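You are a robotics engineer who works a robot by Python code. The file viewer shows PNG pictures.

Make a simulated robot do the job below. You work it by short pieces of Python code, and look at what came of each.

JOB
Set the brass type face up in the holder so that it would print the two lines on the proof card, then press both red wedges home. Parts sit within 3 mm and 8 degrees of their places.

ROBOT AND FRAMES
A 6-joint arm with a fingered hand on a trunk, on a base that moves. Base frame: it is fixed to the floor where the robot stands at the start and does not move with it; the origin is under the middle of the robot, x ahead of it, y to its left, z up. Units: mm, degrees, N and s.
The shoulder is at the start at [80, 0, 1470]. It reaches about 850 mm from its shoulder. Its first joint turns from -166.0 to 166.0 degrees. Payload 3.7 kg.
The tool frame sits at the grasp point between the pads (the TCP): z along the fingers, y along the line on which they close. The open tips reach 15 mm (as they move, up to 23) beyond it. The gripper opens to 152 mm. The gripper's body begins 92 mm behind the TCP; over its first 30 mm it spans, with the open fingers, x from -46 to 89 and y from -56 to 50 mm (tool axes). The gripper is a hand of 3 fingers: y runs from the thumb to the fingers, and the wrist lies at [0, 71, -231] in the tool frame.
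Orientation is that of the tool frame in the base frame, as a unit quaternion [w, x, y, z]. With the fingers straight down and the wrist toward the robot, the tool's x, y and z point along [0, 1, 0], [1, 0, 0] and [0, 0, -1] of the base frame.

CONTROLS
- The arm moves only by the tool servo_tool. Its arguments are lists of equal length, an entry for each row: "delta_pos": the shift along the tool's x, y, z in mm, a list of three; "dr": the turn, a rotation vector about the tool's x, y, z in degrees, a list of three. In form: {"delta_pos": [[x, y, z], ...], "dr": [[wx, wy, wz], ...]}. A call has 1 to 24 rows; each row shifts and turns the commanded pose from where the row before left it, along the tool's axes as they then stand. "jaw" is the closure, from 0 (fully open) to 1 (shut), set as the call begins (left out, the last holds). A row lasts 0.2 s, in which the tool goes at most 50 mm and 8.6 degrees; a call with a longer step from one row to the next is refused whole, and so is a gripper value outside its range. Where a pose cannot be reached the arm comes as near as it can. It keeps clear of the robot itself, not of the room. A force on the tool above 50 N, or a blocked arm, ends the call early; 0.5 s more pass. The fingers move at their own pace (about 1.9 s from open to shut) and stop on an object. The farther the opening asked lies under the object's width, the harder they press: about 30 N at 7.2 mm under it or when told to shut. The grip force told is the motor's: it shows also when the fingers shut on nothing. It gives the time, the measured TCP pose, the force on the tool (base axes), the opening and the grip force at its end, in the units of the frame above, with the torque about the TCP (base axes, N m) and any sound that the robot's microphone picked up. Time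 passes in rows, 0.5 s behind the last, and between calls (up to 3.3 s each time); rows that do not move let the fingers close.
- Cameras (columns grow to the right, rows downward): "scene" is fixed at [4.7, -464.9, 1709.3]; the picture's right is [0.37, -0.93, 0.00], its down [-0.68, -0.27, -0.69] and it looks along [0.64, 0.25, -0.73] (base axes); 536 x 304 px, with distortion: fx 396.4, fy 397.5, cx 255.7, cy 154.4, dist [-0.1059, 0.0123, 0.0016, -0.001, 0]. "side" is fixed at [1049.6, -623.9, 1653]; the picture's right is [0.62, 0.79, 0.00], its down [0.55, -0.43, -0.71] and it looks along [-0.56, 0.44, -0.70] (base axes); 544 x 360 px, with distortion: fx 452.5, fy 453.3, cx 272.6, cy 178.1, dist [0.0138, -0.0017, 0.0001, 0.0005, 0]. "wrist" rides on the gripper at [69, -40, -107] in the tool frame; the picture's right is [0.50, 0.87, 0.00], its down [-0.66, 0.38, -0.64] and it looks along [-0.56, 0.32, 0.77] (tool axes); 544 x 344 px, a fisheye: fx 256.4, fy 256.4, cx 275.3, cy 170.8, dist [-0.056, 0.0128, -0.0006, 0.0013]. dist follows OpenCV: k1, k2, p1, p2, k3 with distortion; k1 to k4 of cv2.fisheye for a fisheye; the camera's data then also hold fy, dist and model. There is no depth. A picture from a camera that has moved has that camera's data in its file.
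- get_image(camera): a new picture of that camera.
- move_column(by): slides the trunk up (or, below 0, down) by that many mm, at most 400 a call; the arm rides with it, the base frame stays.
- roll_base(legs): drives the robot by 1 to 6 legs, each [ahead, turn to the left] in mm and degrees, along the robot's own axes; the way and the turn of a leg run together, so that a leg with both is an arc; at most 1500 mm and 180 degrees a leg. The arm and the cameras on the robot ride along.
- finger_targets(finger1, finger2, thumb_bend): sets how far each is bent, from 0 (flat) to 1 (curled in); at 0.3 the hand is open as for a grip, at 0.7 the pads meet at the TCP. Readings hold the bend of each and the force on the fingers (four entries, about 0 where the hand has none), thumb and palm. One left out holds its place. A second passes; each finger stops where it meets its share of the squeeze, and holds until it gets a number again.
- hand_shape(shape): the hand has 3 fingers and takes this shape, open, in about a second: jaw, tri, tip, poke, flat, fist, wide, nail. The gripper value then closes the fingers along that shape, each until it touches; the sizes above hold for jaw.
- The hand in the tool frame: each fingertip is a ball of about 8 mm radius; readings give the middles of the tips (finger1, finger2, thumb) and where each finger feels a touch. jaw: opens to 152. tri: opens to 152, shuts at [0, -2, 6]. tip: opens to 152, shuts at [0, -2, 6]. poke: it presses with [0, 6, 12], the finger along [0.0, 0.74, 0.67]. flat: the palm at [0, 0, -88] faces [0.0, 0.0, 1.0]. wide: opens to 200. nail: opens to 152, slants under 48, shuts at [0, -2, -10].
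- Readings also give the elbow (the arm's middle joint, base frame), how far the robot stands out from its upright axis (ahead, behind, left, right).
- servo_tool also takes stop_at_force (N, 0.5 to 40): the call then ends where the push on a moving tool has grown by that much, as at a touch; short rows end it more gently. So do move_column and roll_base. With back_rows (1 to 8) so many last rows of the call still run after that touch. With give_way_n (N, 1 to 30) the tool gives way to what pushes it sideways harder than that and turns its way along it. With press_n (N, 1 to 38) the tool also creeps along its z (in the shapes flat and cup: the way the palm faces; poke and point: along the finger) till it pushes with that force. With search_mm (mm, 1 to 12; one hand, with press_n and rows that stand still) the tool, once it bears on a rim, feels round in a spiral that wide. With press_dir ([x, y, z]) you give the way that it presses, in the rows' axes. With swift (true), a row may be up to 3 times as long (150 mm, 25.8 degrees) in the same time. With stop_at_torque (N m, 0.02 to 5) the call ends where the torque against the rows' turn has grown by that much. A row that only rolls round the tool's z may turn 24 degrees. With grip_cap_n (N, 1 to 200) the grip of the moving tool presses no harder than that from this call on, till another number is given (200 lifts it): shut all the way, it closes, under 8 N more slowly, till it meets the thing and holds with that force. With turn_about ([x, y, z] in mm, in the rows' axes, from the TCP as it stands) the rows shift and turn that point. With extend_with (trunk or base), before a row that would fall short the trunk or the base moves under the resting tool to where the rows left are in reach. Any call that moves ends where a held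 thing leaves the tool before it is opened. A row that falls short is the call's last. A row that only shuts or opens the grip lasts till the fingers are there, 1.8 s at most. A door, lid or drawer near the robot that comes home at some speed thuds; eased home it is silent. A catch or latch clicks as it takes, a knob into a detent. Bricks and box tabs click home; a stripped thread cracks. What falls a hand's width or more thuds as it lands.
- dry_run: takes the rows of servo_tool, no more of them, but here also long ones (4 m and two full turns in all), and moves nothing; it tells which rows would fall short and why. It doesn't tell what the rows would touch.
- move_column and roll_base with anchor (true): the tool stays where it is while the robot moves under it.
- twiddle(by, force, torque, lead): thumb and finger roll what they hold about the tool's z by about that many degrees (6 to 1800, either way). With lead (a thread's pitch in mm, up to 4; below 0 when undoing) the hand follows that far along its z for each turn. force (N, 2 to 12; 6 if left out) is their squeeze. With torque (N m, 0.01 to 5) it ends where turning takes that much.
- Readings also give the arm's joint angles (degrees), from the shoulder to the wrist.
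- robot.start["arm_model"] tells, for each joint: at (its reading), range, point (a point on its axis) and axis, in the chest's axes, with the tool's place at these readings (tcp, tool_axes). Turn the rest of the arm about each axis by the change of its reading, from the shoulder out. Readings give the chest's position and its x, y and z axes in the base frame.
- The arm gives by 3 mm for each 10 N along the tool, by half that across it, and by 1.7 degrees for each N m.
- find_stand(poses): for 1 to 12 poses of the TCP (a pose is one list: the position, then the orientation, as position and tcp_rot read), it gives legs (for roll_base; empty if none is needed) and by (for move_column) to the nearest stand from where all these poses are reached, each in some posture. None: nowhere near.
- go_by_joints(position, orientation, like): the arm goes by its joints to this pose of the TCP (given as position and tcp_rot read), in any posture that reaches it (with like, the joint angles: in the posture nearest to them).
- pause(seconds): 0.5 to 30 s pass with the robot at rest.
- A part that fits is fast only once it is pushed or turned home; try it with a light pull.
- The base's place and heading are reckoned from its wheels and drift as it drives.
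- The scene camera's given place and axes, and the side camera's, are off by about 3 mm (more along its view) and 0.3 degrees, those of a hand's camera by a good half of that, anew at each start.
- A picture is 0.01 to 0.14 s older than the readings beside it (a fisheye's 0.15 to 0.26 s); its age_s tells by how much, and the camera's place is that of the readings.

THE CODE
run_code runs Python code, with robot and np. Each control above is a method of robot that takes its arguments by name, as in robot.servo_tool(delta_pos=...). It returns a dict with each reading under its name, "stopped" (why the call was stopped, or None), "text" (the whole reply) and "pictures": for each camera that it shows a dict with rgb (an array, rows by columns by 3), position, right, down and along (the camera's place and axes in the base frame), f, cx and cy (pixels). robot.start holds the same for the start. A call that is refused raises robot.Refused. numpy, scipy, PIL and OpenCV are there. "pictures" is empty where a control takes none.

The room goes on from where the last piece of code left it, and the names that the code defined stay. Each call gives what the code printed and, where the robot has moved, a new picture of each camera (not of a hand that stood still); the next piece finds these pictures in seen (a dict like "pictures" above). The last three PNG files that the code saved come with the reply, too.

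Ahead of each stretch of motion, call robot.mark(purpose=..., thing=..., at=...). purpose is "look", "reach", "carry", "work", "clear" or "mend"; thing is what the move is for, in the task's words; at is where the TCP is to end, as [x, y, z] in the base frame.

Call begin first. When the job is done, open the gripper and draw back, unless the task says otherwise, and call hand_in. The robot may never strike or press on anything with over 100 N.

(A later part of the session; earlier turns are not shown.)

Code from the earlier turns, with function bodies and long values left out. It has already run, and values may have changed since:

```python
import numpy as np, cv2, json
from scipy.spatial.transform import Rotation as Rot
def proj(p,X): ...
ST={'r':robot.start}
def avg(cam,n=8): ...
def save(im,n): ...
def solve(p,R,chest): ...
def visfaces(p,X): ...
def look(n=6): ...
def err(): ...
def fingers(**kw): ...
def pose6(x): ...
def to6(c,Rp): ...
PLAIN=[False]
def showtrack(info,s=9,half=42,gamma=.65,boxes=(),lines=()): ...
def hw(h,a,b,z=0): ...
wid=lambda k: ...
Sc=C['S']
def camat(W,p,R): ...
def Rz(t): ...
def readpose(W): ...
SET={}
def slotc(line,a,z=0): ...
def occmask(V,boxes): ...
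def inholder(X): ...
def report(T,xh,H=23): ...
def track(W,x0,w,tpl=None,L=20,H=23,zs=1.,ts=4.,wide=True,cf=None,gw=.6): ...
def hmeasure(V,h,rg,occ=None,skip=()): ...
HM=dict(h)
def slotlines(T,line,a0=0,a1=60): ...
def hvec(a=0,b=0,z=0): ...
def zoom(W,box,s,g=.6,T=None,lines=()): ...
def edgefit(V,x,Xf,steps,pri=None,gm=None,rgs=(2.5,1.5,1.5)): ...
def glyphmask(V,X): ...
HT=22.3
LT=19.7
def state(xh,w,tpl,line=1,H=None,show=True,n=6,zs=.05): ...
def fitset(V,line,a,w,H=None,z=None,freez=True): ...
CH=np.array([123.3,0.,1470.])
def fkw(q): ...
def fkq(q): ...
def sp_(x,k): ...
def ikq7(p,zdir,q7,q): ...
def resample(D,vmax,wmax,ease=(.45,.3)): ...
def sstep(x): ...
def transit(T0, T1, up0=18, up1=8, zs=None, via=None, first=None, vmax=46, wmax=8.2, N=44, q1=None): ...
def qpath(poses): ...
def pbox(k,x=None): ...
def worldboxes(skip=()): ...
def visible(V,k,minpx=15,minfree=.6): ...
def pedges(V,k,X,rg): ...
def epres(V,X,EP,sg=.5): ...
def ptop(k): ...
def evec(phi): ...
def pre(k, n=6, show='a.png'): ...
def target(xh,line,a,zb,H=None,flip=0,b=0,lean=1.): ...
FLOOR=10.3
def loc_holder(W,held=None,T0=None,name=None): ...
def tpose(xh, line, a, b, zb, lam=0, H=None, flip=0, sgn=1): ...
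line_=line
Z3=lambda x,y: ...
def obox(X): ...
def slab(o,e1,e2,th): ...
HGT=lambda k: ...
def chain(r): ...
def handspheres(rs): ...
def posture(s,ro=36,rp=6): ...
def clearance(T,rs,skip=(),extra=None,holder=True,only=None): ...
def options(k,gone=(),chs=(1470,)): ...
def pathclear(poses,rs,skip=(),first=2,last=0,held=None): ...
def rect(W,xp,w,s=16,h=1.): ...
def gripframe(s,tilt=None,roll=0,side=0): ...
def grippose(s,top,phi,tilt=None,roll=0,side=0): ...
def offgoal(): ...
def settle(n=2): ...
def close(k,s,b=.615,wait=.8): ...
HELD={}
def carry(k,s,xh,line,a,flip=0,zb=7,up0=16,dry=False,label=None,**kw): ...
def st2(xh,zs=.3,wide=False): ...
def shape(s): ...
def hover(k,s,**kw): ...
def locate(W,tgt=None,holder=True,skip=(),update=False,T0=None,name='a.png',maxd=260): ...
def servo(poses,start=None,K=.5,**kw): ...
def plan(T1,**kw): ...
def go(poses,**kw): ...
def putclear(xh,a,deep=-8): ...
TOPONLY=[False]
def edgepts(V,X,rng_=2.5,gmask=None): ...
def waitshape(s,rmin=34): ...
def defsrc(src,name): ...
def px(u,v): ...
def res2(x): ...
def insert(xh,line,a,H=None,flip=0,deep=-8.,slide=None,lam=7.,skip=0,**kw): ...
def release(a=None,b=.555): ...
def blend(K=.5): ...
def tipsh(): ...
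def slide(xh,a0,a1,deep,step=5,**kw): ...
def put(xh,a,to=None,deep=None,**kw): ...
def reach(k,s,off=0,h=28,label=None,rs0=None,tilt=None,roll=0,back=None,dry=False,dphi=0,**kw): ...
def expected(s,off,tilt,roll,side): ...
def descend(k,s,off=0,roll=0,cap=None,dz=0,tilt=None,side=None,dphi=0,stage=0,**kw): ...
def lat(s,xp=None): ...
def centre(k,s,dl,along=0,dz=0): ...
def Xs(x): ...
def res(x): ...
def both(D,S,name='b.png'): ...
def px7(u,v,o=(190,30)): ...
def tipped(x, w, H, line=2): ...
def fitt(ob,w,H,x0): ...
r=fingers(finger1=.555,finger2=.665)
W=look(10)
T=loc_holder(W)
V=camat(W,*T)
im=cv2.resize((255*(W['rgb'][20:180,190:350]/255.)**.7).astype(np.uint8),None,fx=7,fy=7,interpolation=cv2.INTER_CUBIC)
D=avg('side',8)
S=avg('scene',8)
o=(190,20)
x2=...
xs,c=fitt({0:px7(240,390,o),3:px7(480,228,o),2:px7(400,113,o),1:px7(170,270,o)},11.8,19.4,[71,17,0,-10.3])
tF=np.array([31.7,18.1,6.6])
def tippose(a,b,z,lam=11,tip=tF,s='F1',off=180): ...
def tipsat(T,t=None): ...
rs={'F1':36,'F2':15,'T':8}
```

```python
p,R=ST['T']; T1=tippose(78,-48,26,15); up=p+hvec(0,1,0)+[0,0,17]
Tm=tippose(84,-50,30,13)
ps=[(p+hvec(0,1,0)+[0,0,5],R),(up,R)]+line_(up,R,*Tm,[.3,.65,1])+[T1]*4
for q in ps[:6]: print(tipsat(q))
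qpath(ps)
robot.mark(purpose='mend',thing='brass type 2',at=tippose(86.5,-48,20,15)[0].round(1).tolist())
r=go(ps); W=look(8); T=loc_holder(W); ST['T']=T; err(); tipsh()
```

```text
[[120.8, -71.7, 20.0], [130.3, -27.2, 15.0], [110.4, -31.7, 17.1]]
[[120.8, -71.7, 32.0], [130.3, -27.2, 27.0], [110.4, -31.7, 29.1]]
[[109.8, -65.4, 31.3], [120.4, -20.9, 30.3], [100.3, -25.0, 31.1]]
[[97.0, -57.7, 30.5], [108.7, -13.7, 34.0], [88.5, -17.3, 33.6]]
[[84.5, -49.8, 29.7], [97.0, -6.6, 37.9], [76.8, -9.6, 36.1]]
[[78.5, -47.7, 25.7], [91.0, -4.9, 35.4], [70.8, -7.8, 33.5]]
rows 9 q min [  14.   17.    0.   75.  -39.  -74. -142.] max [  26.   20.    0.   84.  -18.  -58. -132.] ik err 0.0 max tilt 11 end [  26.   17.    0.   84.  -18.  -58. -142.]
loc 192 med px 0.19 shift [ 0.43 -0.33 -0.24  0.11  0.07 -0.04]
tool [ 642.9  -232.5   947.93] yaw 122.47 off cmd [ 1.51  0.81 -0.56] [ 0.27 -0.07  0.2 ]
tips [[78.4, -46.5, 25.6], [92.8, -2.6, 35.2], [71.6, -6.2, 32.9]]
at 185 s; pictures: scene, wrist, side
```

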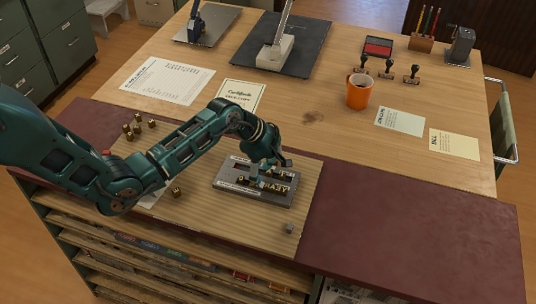

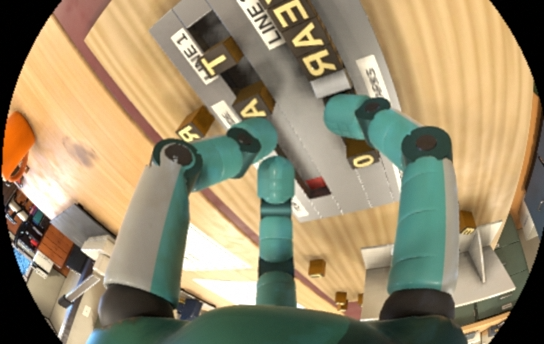

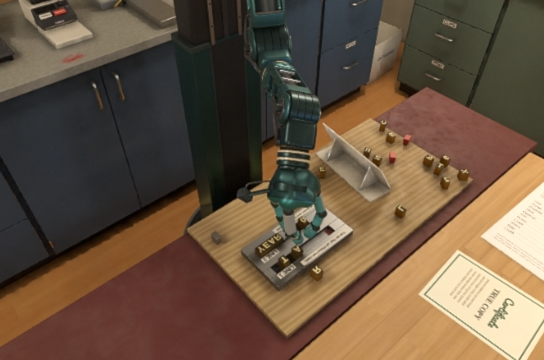

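```python
way=[(77.8,22),(77.8,19.2),(78.5,18.6),(80.5,18.6),(82.5,18.7),(84.5,19.1),(86.5,19.9),(86.5,19.9),(86.5,19.9)]
ps=[tippose(a,-47.5,z,15) for a,z in way]
r=servo(ps,stop_at_force=3); print(r['stopped'],r['force'],r['finger forces'],r.get('touch'))
W=look(8); T=loc_holder(W); ST['T']=T; err(); tipsh()
D=avg('side',8); S=avg('scene',8); both(D,S)
save(cv2.resize((255*(W['rgb'][20:200,250:430]/255.)**.7).astype(np.uint8),None,fx=5,fy=5,interpolation=cv2.INTER_CUBIC),'a.png')
```

```text
stopped in row 7: the force on the tool changed by as much as was asked; the commanded pose now lies on the row's line, as far along as the tool got [0.2, -1.4, 1.9] [2.4, 0.1, 0.0, 0.0, 0.1, 0.0] [[29.9, 23.2, 16.3], None, None]
loc 197 med px 0.19 shift [ 1.67  0.38 -0.96  0.09  0.09 -0.04]
tool [ 641.1  -230.18  942.47] yaw 122.03 off cmd [-0.39 -5.39  0.09] [ 0.15  0.05 -0.26]
tips [[81.6, -49.2, 20.6], [95.1, -4.2, 29.7], [73.9, -8.0, 27.5]]
at 187 s; pictures: scene, wrist, side, b.png, a.png
```

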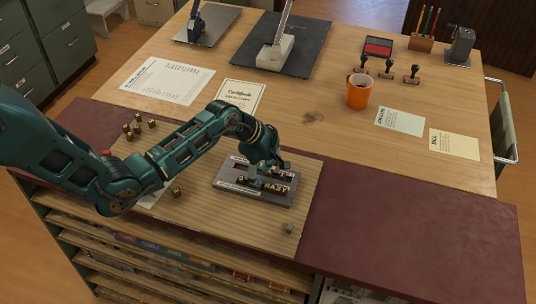

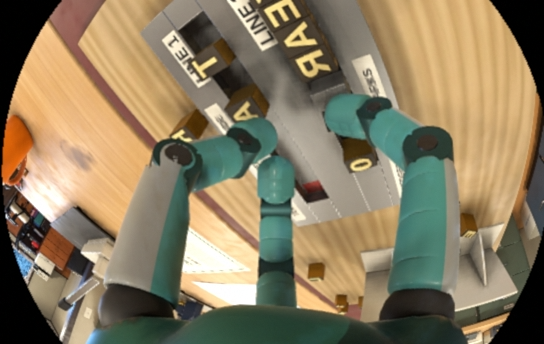

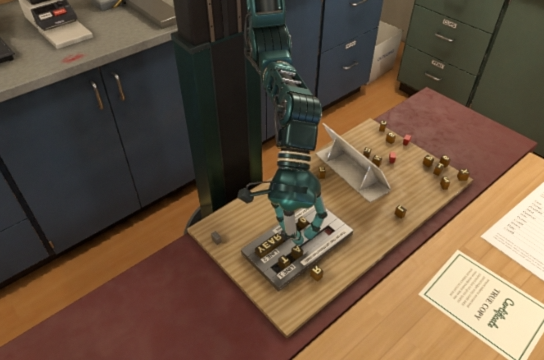

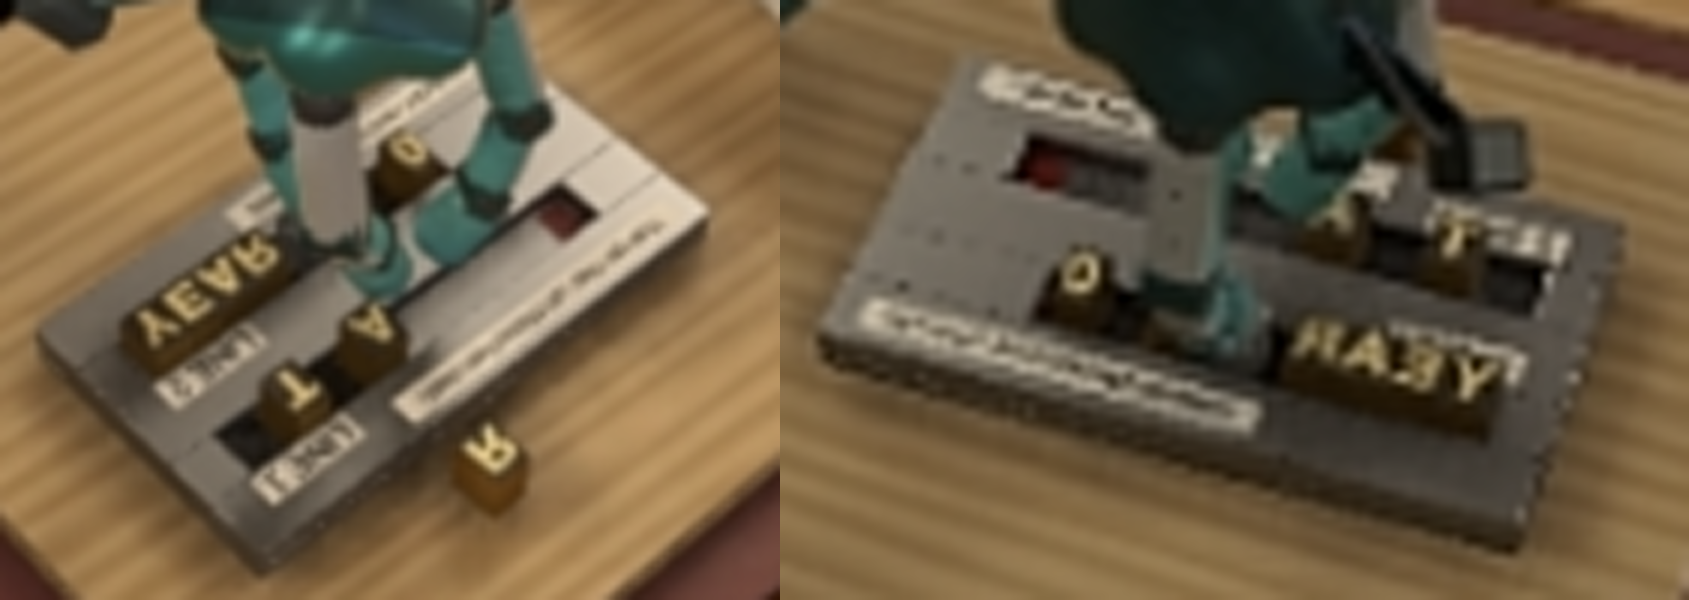

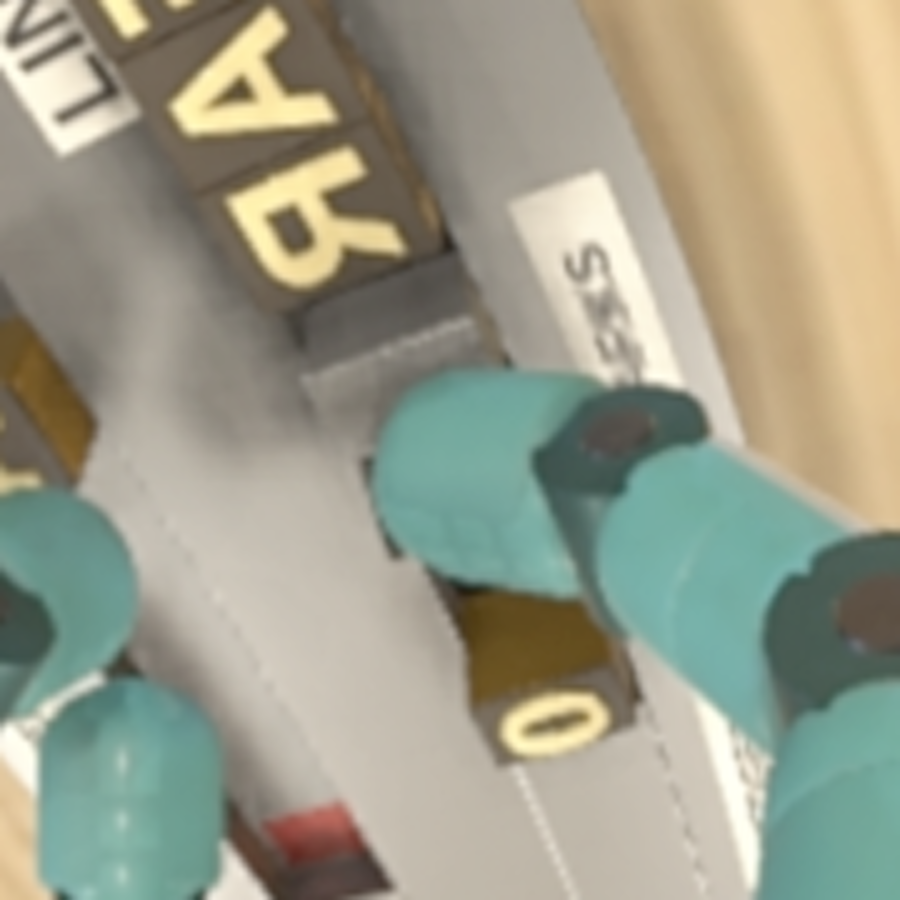

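```python
print(inholder(T[0]+np.array([ST['r']['touch'][0]])@T[1].T)); print(ST['r']['text'])
V=camat(W,*T); PLAIN[0]=True; xx,inf=fitset(V,2,76,11.8,H=19.4); print(xx); PLAIN[0]=False
def big2(cam,box,s,g=.6):
    return cv2.resize((255*(cam['rgb'][box[1]:box[3],box[0]:box[2]]/255.)**g).astype(np.uint8),None,fx=s,fy=s,interpolation=cv2.INTER_CUBIC)
S=avg('scene',24); D=avg('side',24)
def over(cam,cal,box,s,Xs):
    im=big2(cam,box,s); V_=dict(cal); 
    for X,col in Xs:
        q=(proj(cal,X)-box[:2]+.5)*s-.5
        for f in visfaces(cal,X): cv2.polylines(im,[np.round(q[list(f)]*16).astype(np.int32)],True,col,1,cv2.LINE_AA,4)
    return im
bx=np.array([238,170,278,196])
save(np.vstack([big2(S,bx,24),over(S,Sc,bx,24,[(tipped([93.6,45,0,-10.3],11.8,HT),(0,255,255)),(tipped([69.8,0,0,-10.3],11.8,19.4),(255,0,255)),(tipped([116.3,0,0,-10.3],11.8,HT),(255,255,0))])]),'a.png')
```

```text
[[ 86.66 -47.27  10.32]]
time: 187.1
position: [639.3, -231.3, 944.0]
tcp_rot: [0.093, -0.279, 0.956, -0.022]
force: [0.2, -1.4, 1.9]
wrist_torque: [0.0, 0.06, 0.02]
gripper_width: 27.6
finger_force: 1.1
shape: fingers
bend: [0.55, 0.66, 0.7]
finger forces: [2.4, 0.1, 0.0, 0.0, 0.1, 0.0]
fingertips: [[32.4, 18.8, 5.8], [-14.2, 7.8, 5.5], [-0.1, -8.6, 6.9]]
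touch: [[29.9, 23.2, 16.3], -, -]
joint angles: [25.9, 16.7, 0.0, 83.0, -18.7, -57.0, -140.8]
elbow: [321.8, -60.0, 1153.9]
joints allow a turn about the tool's z of: [320.0, -20.0]
trunk travel left (down, up): [-830.0, 10.0]
robot x, y, heading: [123.5, -2.5, 0.1]
stands out: [549.0, 268.0, 304.0, 331.0]
chest position: [122.4, -0.8, 1469.1]
chest axes: [[1.0, 0.0008, 0.0001], [-0.0008, 1.0, 0.0003], [-0.0001, -0.0003, 1.0]]
stopped in row 7: the force on the tool changed by as much as was asked; the commanded pose now lies on the row's line, as far along as the tool got
[74.38  0.05 10.36  0.19]
at 187 s; pictures: a.png
```

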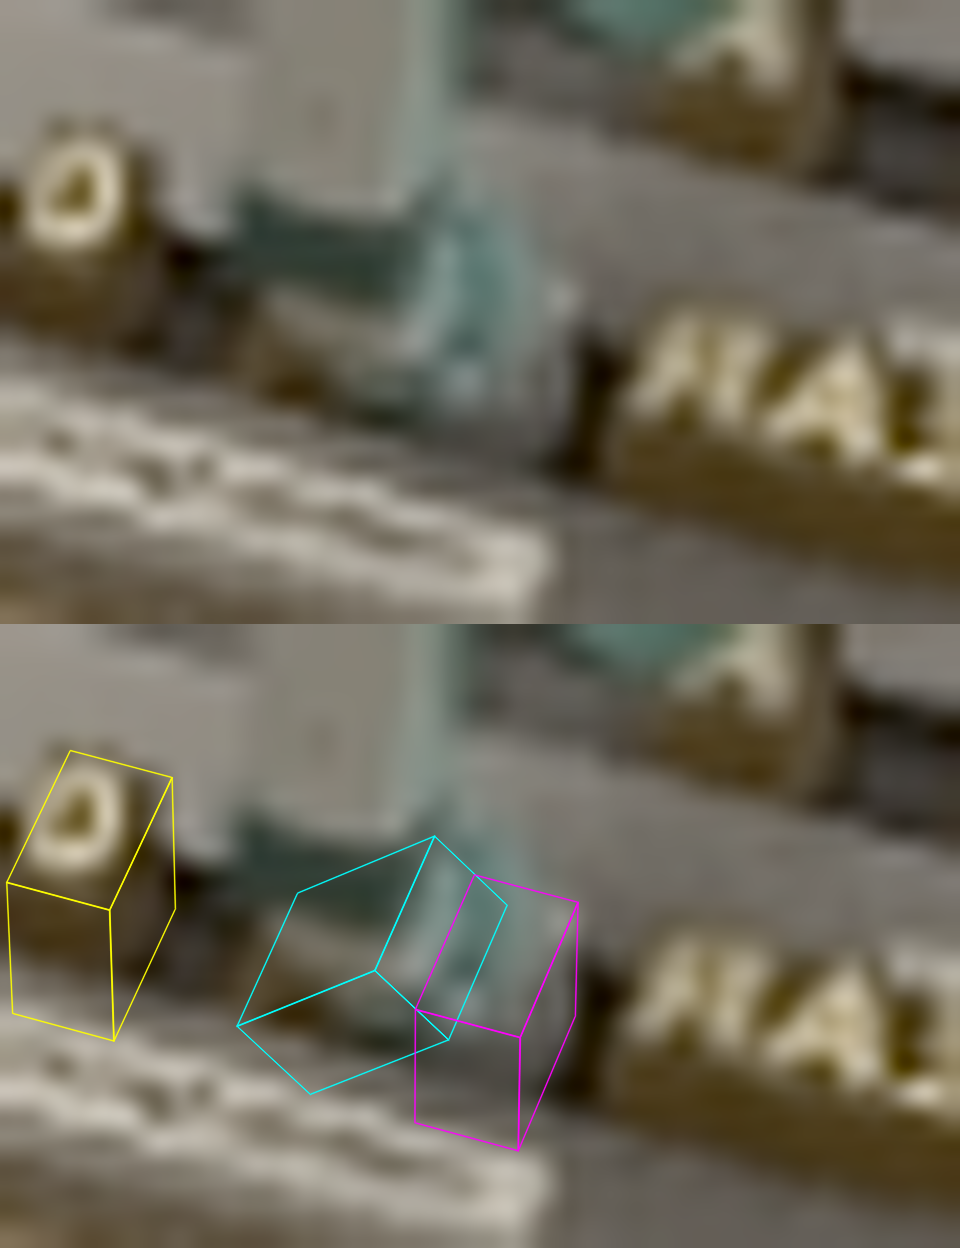

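```python
tF=np.array([32.,18.4,6.2])
way=[(82.3,21.6),(83.7,22),(85.2,22.3),(86.7,22.8),(86.7,22.8),(86.7,22.8)]
ps=[tippose(a,-48.5,z,15,tip=tF) for a,z in way]
r=servo(ps,stop_at_force=5); print(r['stopped'],r['force'],r['finger forces'],r.get('touch'))
W=look(8); T=loc_holder(W); ST['T']=T; err(); tipsh()
if r['touch'][0]: print(inholder(T[0]+np.array([r['touch'][0]])@T[1].T))
S=avg('scene',24); D=avg('side',24); both(D,S)
save(np.hstack([big2(W,[250,20,430,200],5)[:624],big2(S,bx,24)]),'a.png')
```

```text
None [-1.0, -0.2, 2.3] [2.1, 0.1, 0.0, 0.0, 0.0, 0.1] [[29.8, 22.7, 16.3], None, None]
loc 197 med px 0.22 shift [ 1.18  0.37 -0.25  0.12  0.04 -0.1 ]
tool [ 641.42 -224.55  944.2 ] yaw 122.54 off cmd [ 0.45  0.18 -0.77] [-0.37 -0.11  0.24]
tips [[86.5, -46.8, 22.1], [100.8, -3.7, 31.3], [79.5, -7.3, 29.3]]
[[ 91.39 -46.33  11.98]]
at 189 s; pictures: scene, wrist, side, b.png, a.png
```

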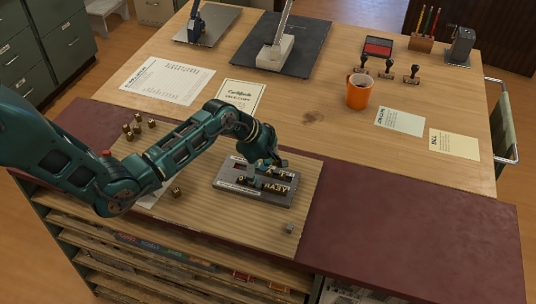

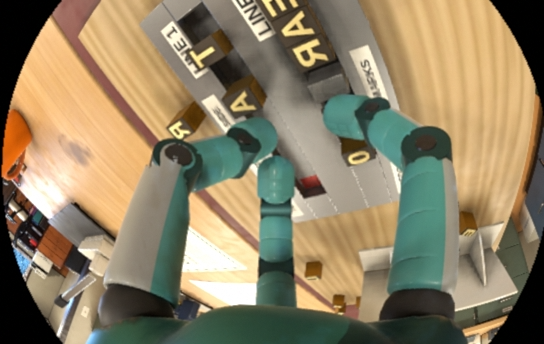

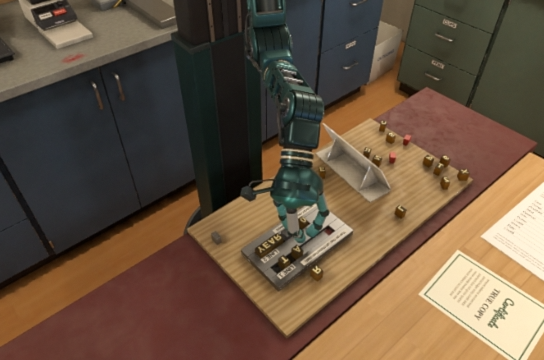

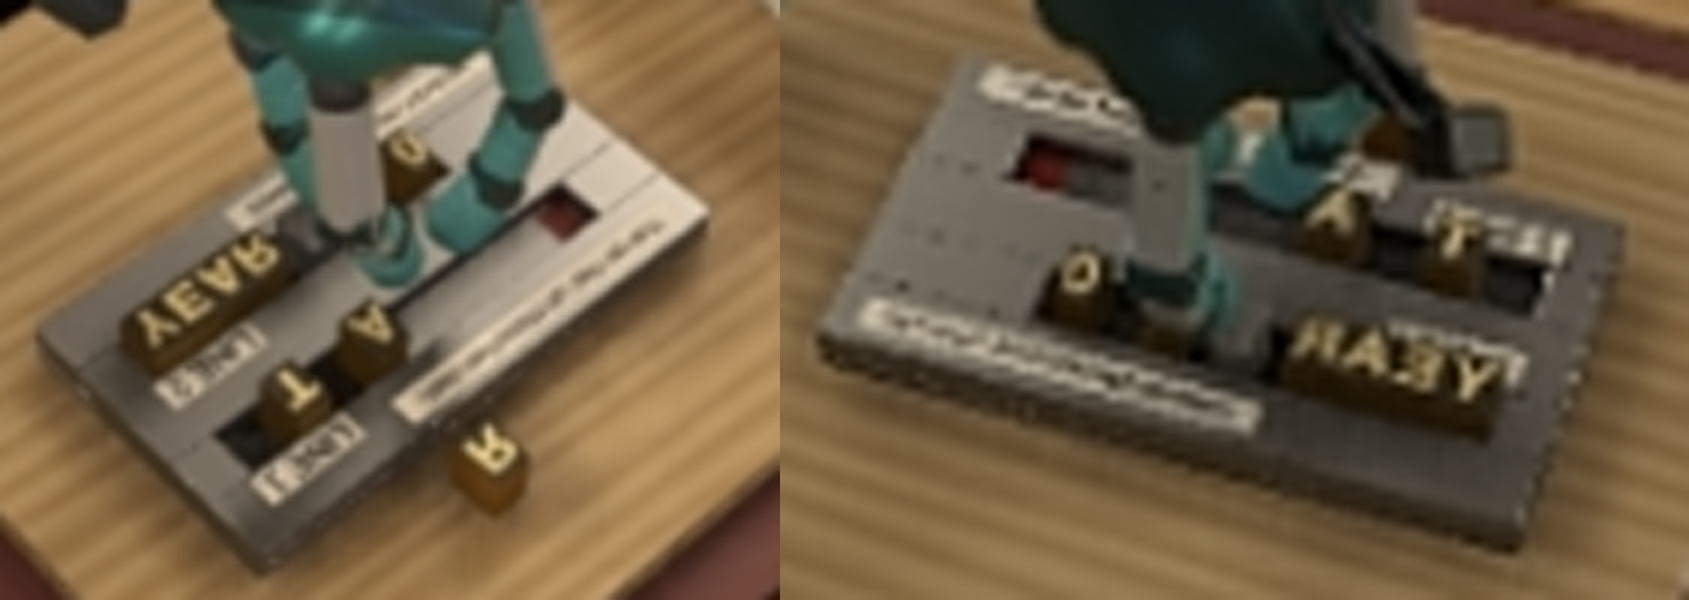

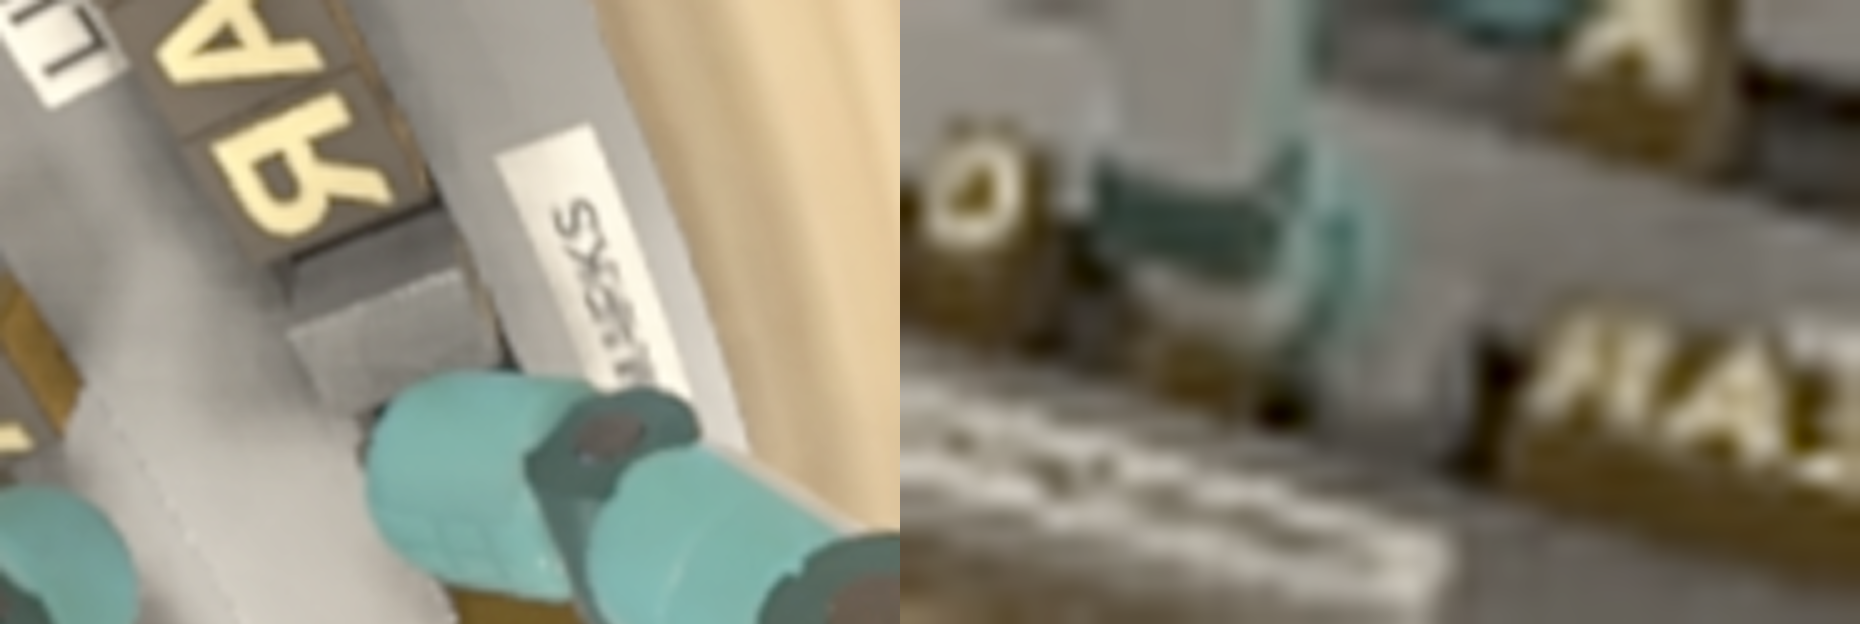

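```python
way=[(88.3,22.6),(90.3,22.8),(91,24.5),(91.5,29)]
ps=[tippose(a,-48,z,15,tip=tF) for a,z in way]
def slotgrip(line,a,dz,s='F1',off=180,H=None,dphi=0,roll=0,tilt=None,db=0):
    return grippose(s,slotc(line,a,(H or HT)-FLOOR+dz)+hvec(0,db,0),HM['t']+off+dphi,tilt,roll,0)
Th=slotgrip(2,123.5,21,db=1.5)
ps+=line_(*ps[-1],*Th,[.3,.65,1])+[Th]*2
for q in ps[3:8]: print(tipsat(q))
r=servo(ps); print(r['stopped'],r['force'],r['finger forces'])
r=fingers(finger2=.7); ST['s']='F1'; ST['r']=robot.pause(seconds=.5)
W=look(8); T=loc_holder(W); ST['T']=T; err(); tipsh()
S=avg('scene',12); D=avg('side',12); both(D,S)
save(big2(W,[200,0,400,190],5),'a.png')
```

```text
[[91.4, -46.8, 29.1], [105.4, -3.7, 38.3], [84.2, -7.3, 36.2]]
[[101.0, -53.5, 29.5], [115.0, -9.8, 35.3], [93.7, -13.6, 33.5]]
[[112.2, -61.1, 30.1], [126.2, -17.0, 31.9], [104.9, -21.0, 30.4]]
[[123.3, -68.3, 30.7], [137.4, -24.3, 28.4], [116.1, -28.4, 27.3]]
[[123.3, -68.3, 30.7], [137.4, -24.3, 28.4], [116.1, -28.4, 27.3]]
None [0.0, -0.4, 0.1] [0.0, 0.0, 0.1, 0.0, 0.0, 0.1]
loc 249 med px 0.23 shift [ 0.22  0.46 -0.85  0.05  0.17 -0.06]
tool [ 620.81 -188.04  942.  ] yaw 122.91 off cmd [ 0.43  0.89 -1.56] [ 0.29 -0.05  0.22]
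tips [[125.0, -68.8, 30.2], [132.7, -27.5, 25.9], [117.0, -27.9, 25.7]]
at 192 s; pictures: scene, wrist, side, b.png, a.png
```

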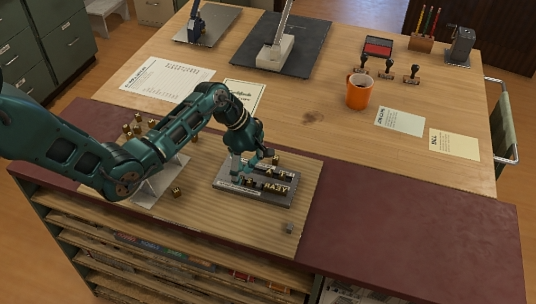

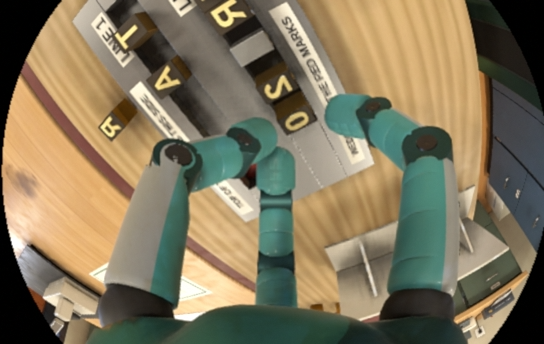

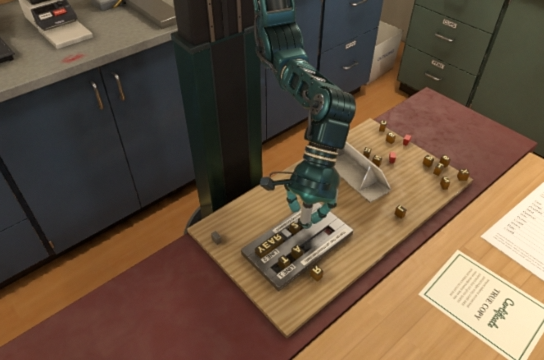

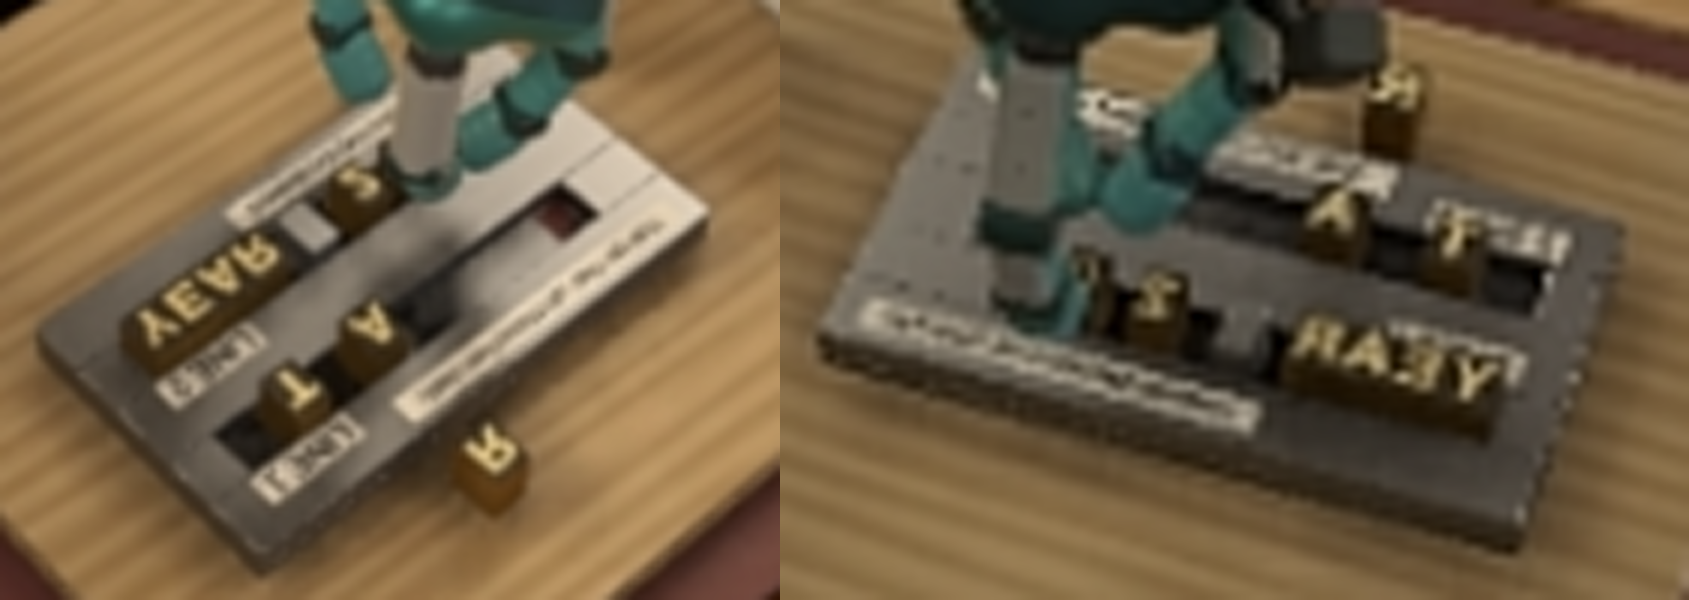

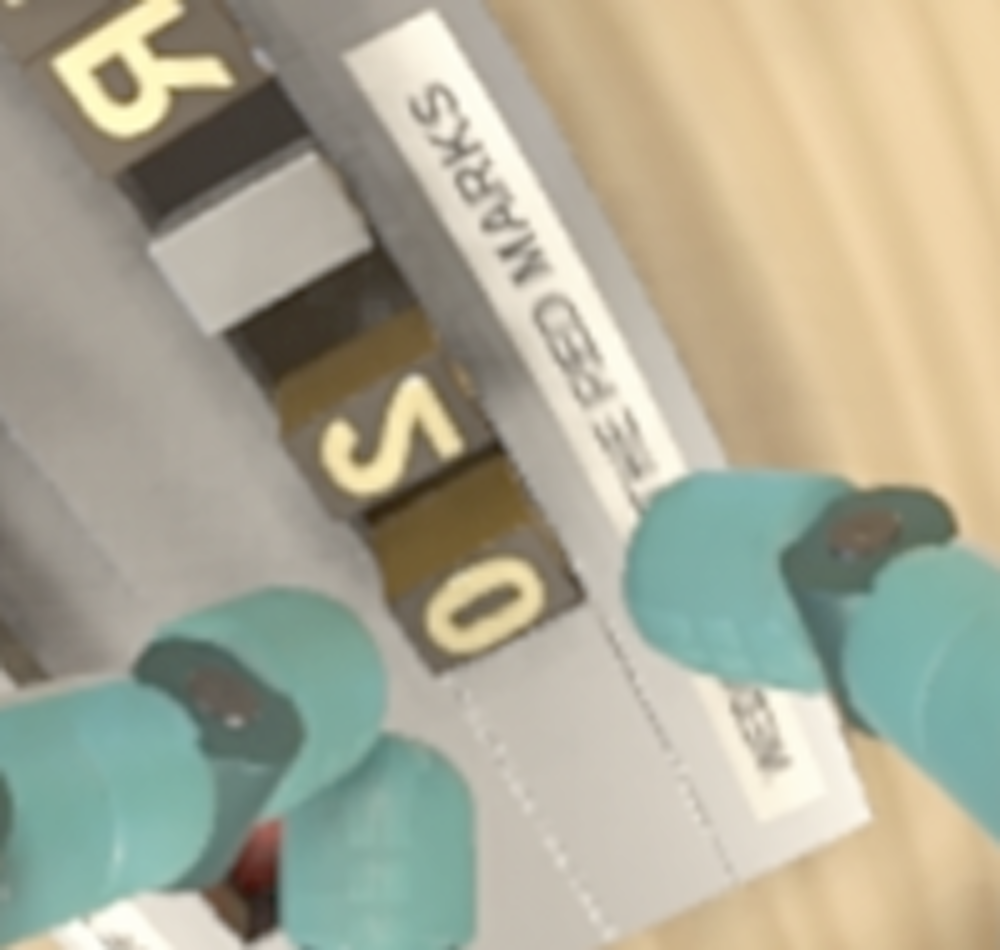

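```python
V=camat(W,*T)
for k,a in (('0',122),('2a',100),('sp1',75),('Rc',52)):
    PLAIN[0]=k[0]=='s'; x,inf=fitset(V,2,a,wid(k),HGT(k)); print(k,x,'e %.2f'%inf['e']); SET[k]=(2,float(x[0])); 
    if k=='0': b0=x[1]
PLAIN[0]=False
a0=SET['0'][1]; Tg=slotgrip(2,a0+1.6,2.6,tilt=3,dphi=3,db=-.3); print(tipsat(Tg))
```

```text
0 [122.21  -0.31  15.2    0.07] e 0.21
2a [100.25  -0.05  12.42  -0.02] e 0.12
sp1 [75.07 -0.01 11.55 -0.22] e 0.07
Rc [52.6  -0.15 13.38  0.24] e 0.11
[[123.4, -71.1, 13.0], [133.1, -30.2, 9.3], [117.4, -29.7, 9.2]]
at 192 s; pictures: none, as the robot has not moved
```

```python
Tg=slotgrip(2,a0+.8,2.6,tilt=3,dphi=3,db=0); print(tipsat(Tg)); p,R=ST['T']; e=hvec(0,1,0)
ps=line_(p,R,Tg[0]+e*1.2+[0,0,9],Tg[1],[.5,1])+[(Tg[0]+e*1+[0,0,4],Tg[1]),(Tg[0]+e*.4+[0,0,1.2],Tg[1])]+[Tg]*3
robot.mark(purpose='mend',thing='brass type 0',at=Tg[0].round(1).tolist())
r=servo(ps,stop_at_force=4); print(r['stopped'],r['force'],r['finger forces'])
W=look(8); T=loc_holder(W); ST['T']=T; err(); tipsh()
xp=to6(T[1].T@(slotc(2,a0,HT-FLOOR)-T[0]),T[1].T@Rz(HM['t'])); print(xp)
TOPONLY[0]=True; xp,inf=track(W,xp,11.8,HELD['tpl'],zs=.3,H=HT,L=LT,ts=1); TOPONLY[0]=False; print(xp); ST['xp']=xp; L=lat('F1'); save(showtrack(inf),'a.png')
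```

```text
[[122.6, -70.8, 13.0], [132.3, -29.9, 9.3], [116.6, -29.4, 9.2]]
None [-0.1, 0.0, -0.1] [0.0, 0.1, 0.1, 0.1, 0.0, 0.0]
loc 276 med px 0.15 shift [ 1.24  0.12 -0.07  0.17  0.1   0.01]
tool [ 618.92 -188.78  924.67] yaw 125.73 off cmd [ 0.1  -0.02 -0.74] [ 0.14 -0.1   0.02]
tips [[122.5, -70.6, 12.2], [132.3, -29.8, 8.6], [116.6, -29.3, 8.5]]
[ 12.56   6.35   4.34 146.98   1.55  -2.43]
[ 12.13   7.51   4.19 151.19   1.82  -2.77]
tips in the piece frame (along, across, up) [[-22.4, 0.8, 0.2], [19.0, 7.5, -3.7], [18.3, -8.2, -3.8]] single across 0.78 pair across -0.36
at 194 s; pictures: scene, wrist, side, a.png
```

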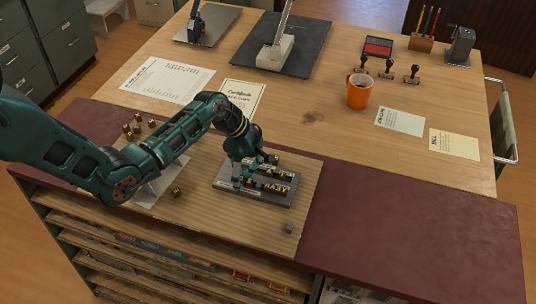

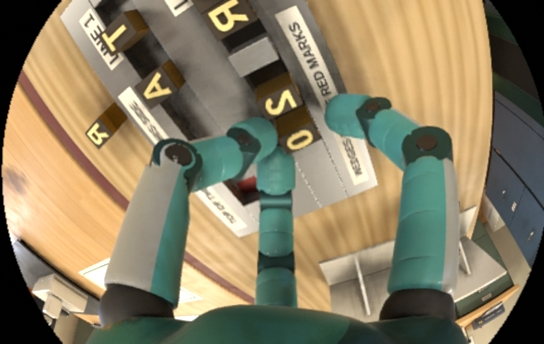

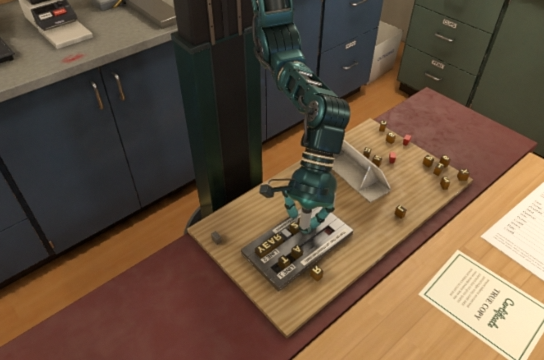

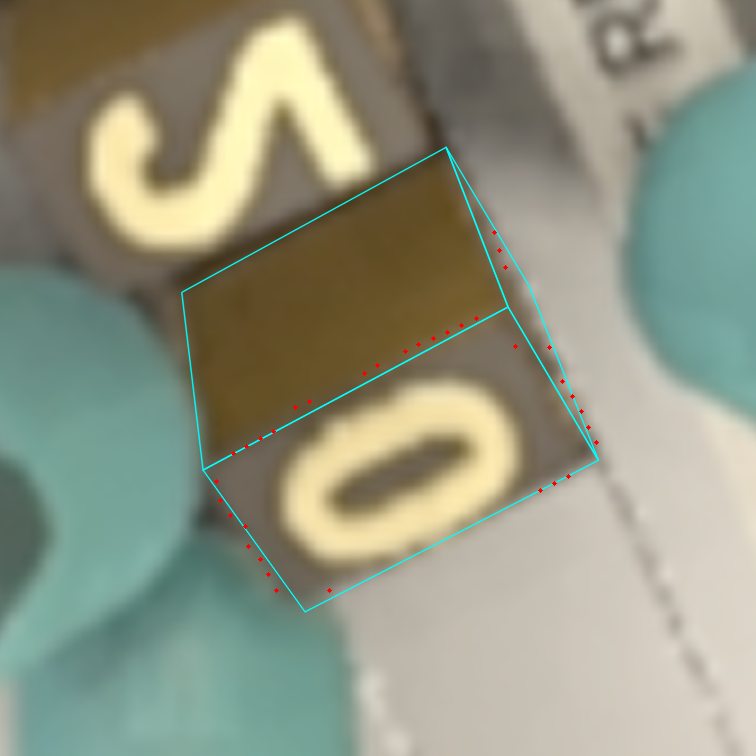

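```python
p,R=ST['T']; d=hvec(1.4,0,0)+[0,0,.3]
r=servo([(p+d,R)]*3,start=(p,R))
r=fingers(finger1=.63); r=robot.pause(seconds=.5); ST['r']=r; print(r['finger forces'],r['force'],r['touch'])
x0=xp.copy(); x0[:2]+=[.2,-1.5]
TOPONLY[0]=True; xh=st2(x0,zs=.3); TOPONLY[0]=False; tipsh(); L=lat('F1',xh)
```

```text
[4.6, 2.8, 0.0, 0.1, 2.8, 0.1] [-0.9, 0.1, -0.1] [[19.1, 11.5, 7.2], [-1.7, 3.3, 5.2], [3.2, -4.0, 5.8]]
loc 260 med px 0.22 shift [ 0.9   0.87  0.94 -0.02  0.12  0.01]
tool [ 618.38 -186.72  925.77] yaw 125.65 off cmd [-0.48  0.66  0.8 ] [-0.11  0.04 -0.08]
in hand [ 12.51   5.3    4.29 148.66   2.79  -2.47] e 0.17 far foot [123.29 -37.68  -9.06] near foot [122.73 -57.37  -9.27]
top a,b,z [123.45 -47.78  13.13] bottom [123.01 -47.52  -9.16] heading 1.6 lean a 1.1 b -0.7
tips [[123.4, -62.4, 10.5], [132.9, -31.0, 10.8], [119.8, -29.8, 10.4]]
tips in the piece frame (along, across, up) [[-14.6, 0.4, -2.5], [17.1, 9.0, -2.3], [17.8, -4.1, -3.0]] single across 0.38 pair across 2.43
at 196 s; pictures: scene, wrist, side, a.png
```

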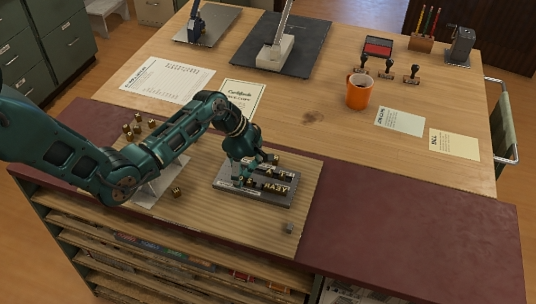

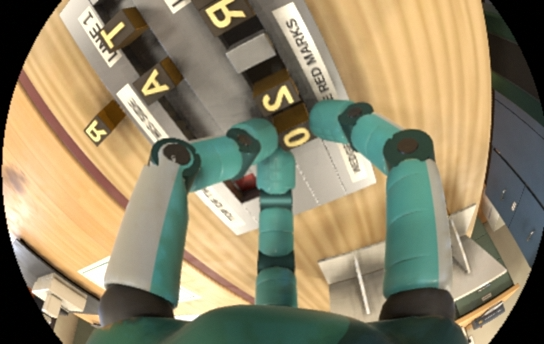

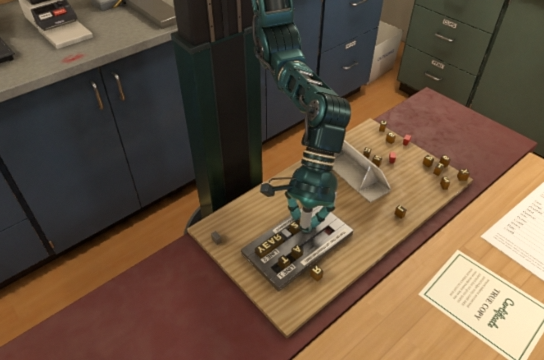

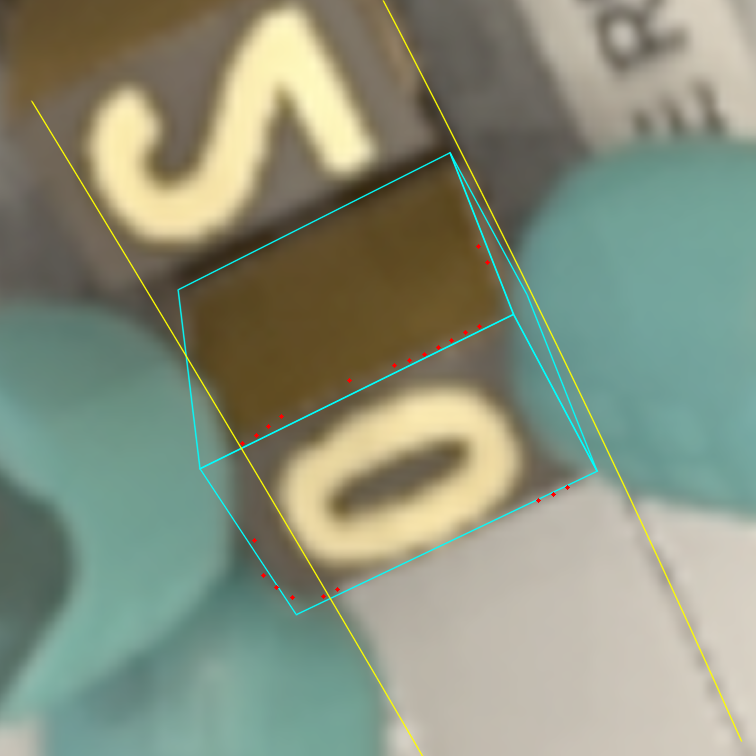

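```python
def tpose2(xh,line,a,b,zb,la=0,H=None,flip=0):
    H=H or HT; c,Rp=pose6(xh); Rw=Rz(HM['t'])@Rot.from_euler('x',-la,degrees=True).as_matrix()@Rz(flip); R=Rw@Rp.T
    return hw(HM,a,-(line-1)*HM['pitch']+b,zb)-R@(c-Rp[:,2]*H),R
def push(xh,way,show=('a.png',),**kw):
    k=HELD['k']; ps=[tpose2(xh,HELD['line'],a,b,z,la,HGT(k),HELD['flip']) for a,b,z,la in way]
    kw.setdefault('stop_at_force',5); r=servo(ps+[ps[-1]]*2,**kw); print('pushed F',r['force'],r['finger forces'],r['stopped'])
    TOPONLY[0]=True
    try: x=st2(xh,zs=.3); tipsh()
    finally: TOPONLY[0]=False
    save(big2(ST['W'],[190,10,390,190],5),'b.png'); return x
xh0=xh.copy(); xh0[3]=148
xh=push(xh0,[(121,.2,-8.6,3),(117,.2,-8.4,7),(113.5,.2,-8.4,7),(110,.2,-8.4,7),(106.5,.2,-8.4,7)])
```

```text
pushed F [0.3, 0.8, -1.4] [4.2, 3.5, 0.0, 0.0, 3.1, 0.0] None
loc 282 med px 0.23 shift [ 0.58 -0.23 -0.4  -0.06  0.2  -0.07]
tool [ 618.64 -200.54  925.52] yaw 124.59 off cmd [-0.53  0.28 -0.46] [-0.13 -0.13 -0.1 ]
in hand [ 12.37   5.18   4.34 147.44  -0.07  -4.26] e 0.08 far foot [107.91 -38.18  -9.03] near foot [108.18 -57.88  -9.09]
top a,b,z [109.51 -48.08  13.19] bottom [108.04 -48.03  -9.06] heading -0.8 lean a 3.8 b -0.1
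tips [[109.5, -62.9, 10.7], [118.3, -31.3, 9.9], [105.3, -30.4, 10.8]]
at 198 s; pictures: scene, wrist, side, a.png, b.png
```

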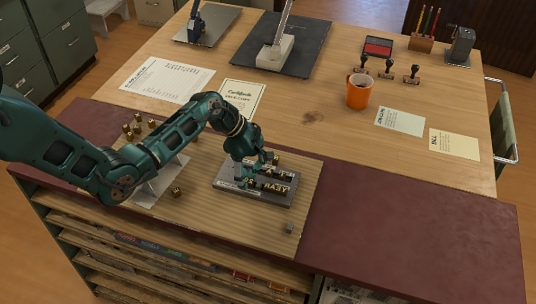

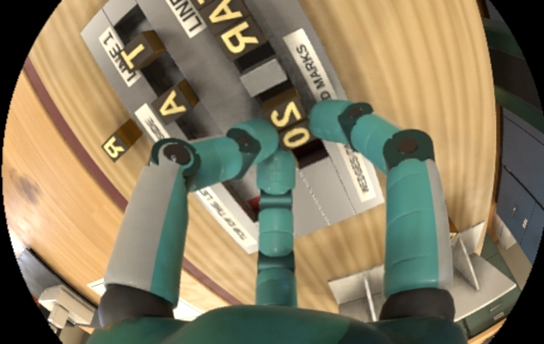

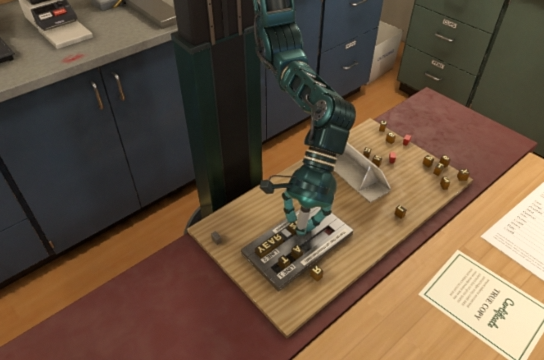

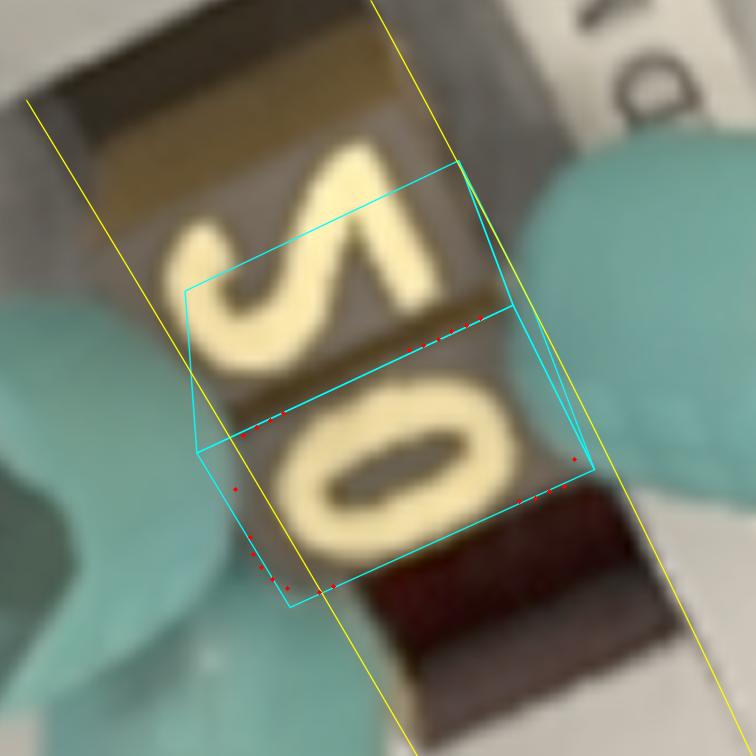

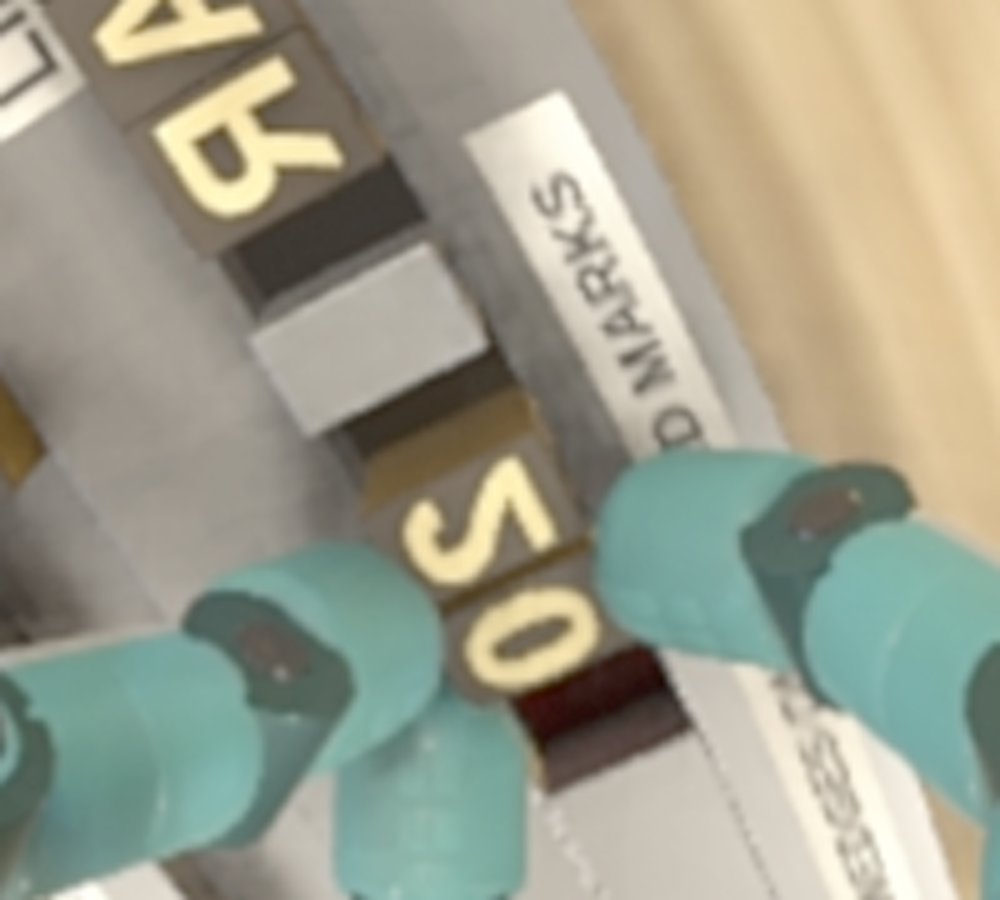

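```python
xh=push(xh0,[(103,.2,-8.3,7.5),(99.5,.2,-8.3,8),(96,.2,-8.3,8),(92.5,.2,-8.3,8),(90,.2,-8.3,8),(88.4,.2,-8.4,6.5)])
```

```text
pushed F [-0.5, 1.0, -0.4] [4.5, 3.2, 0.0, 0.0, 3.2, 0.0] None
loc 283 med px 0.19 shift [ 1.37 -0.12  0.51 -0.08  0.38 -0.07]
tool [ 620.1  -220.09  926.25] yaw 124.50 off cmd [ 0.05 -0.97  0.23] [-0.35  0.17 -0.2 ]
in hand [ 12.51   5.16   4.33 147.7   -0.03  -5.7 ] e 0.11 far foot [ 88.7  -37.42  -8.08] near foot [ 88.88 -57.11  -8.45]
top a,b,z [ 89.86 -47.67  14.01] bottom [ 88.79 -47.26  -8.26] heading -0.5 lean a 2.7 b -1.0
tips [[89.9, -62.4, 11.6], [98.7, -30.8, 10.6], [85.7, -29.9, 11.5]]
at 200 s; pictures: scene, wrist, side, a.png, b.png
```

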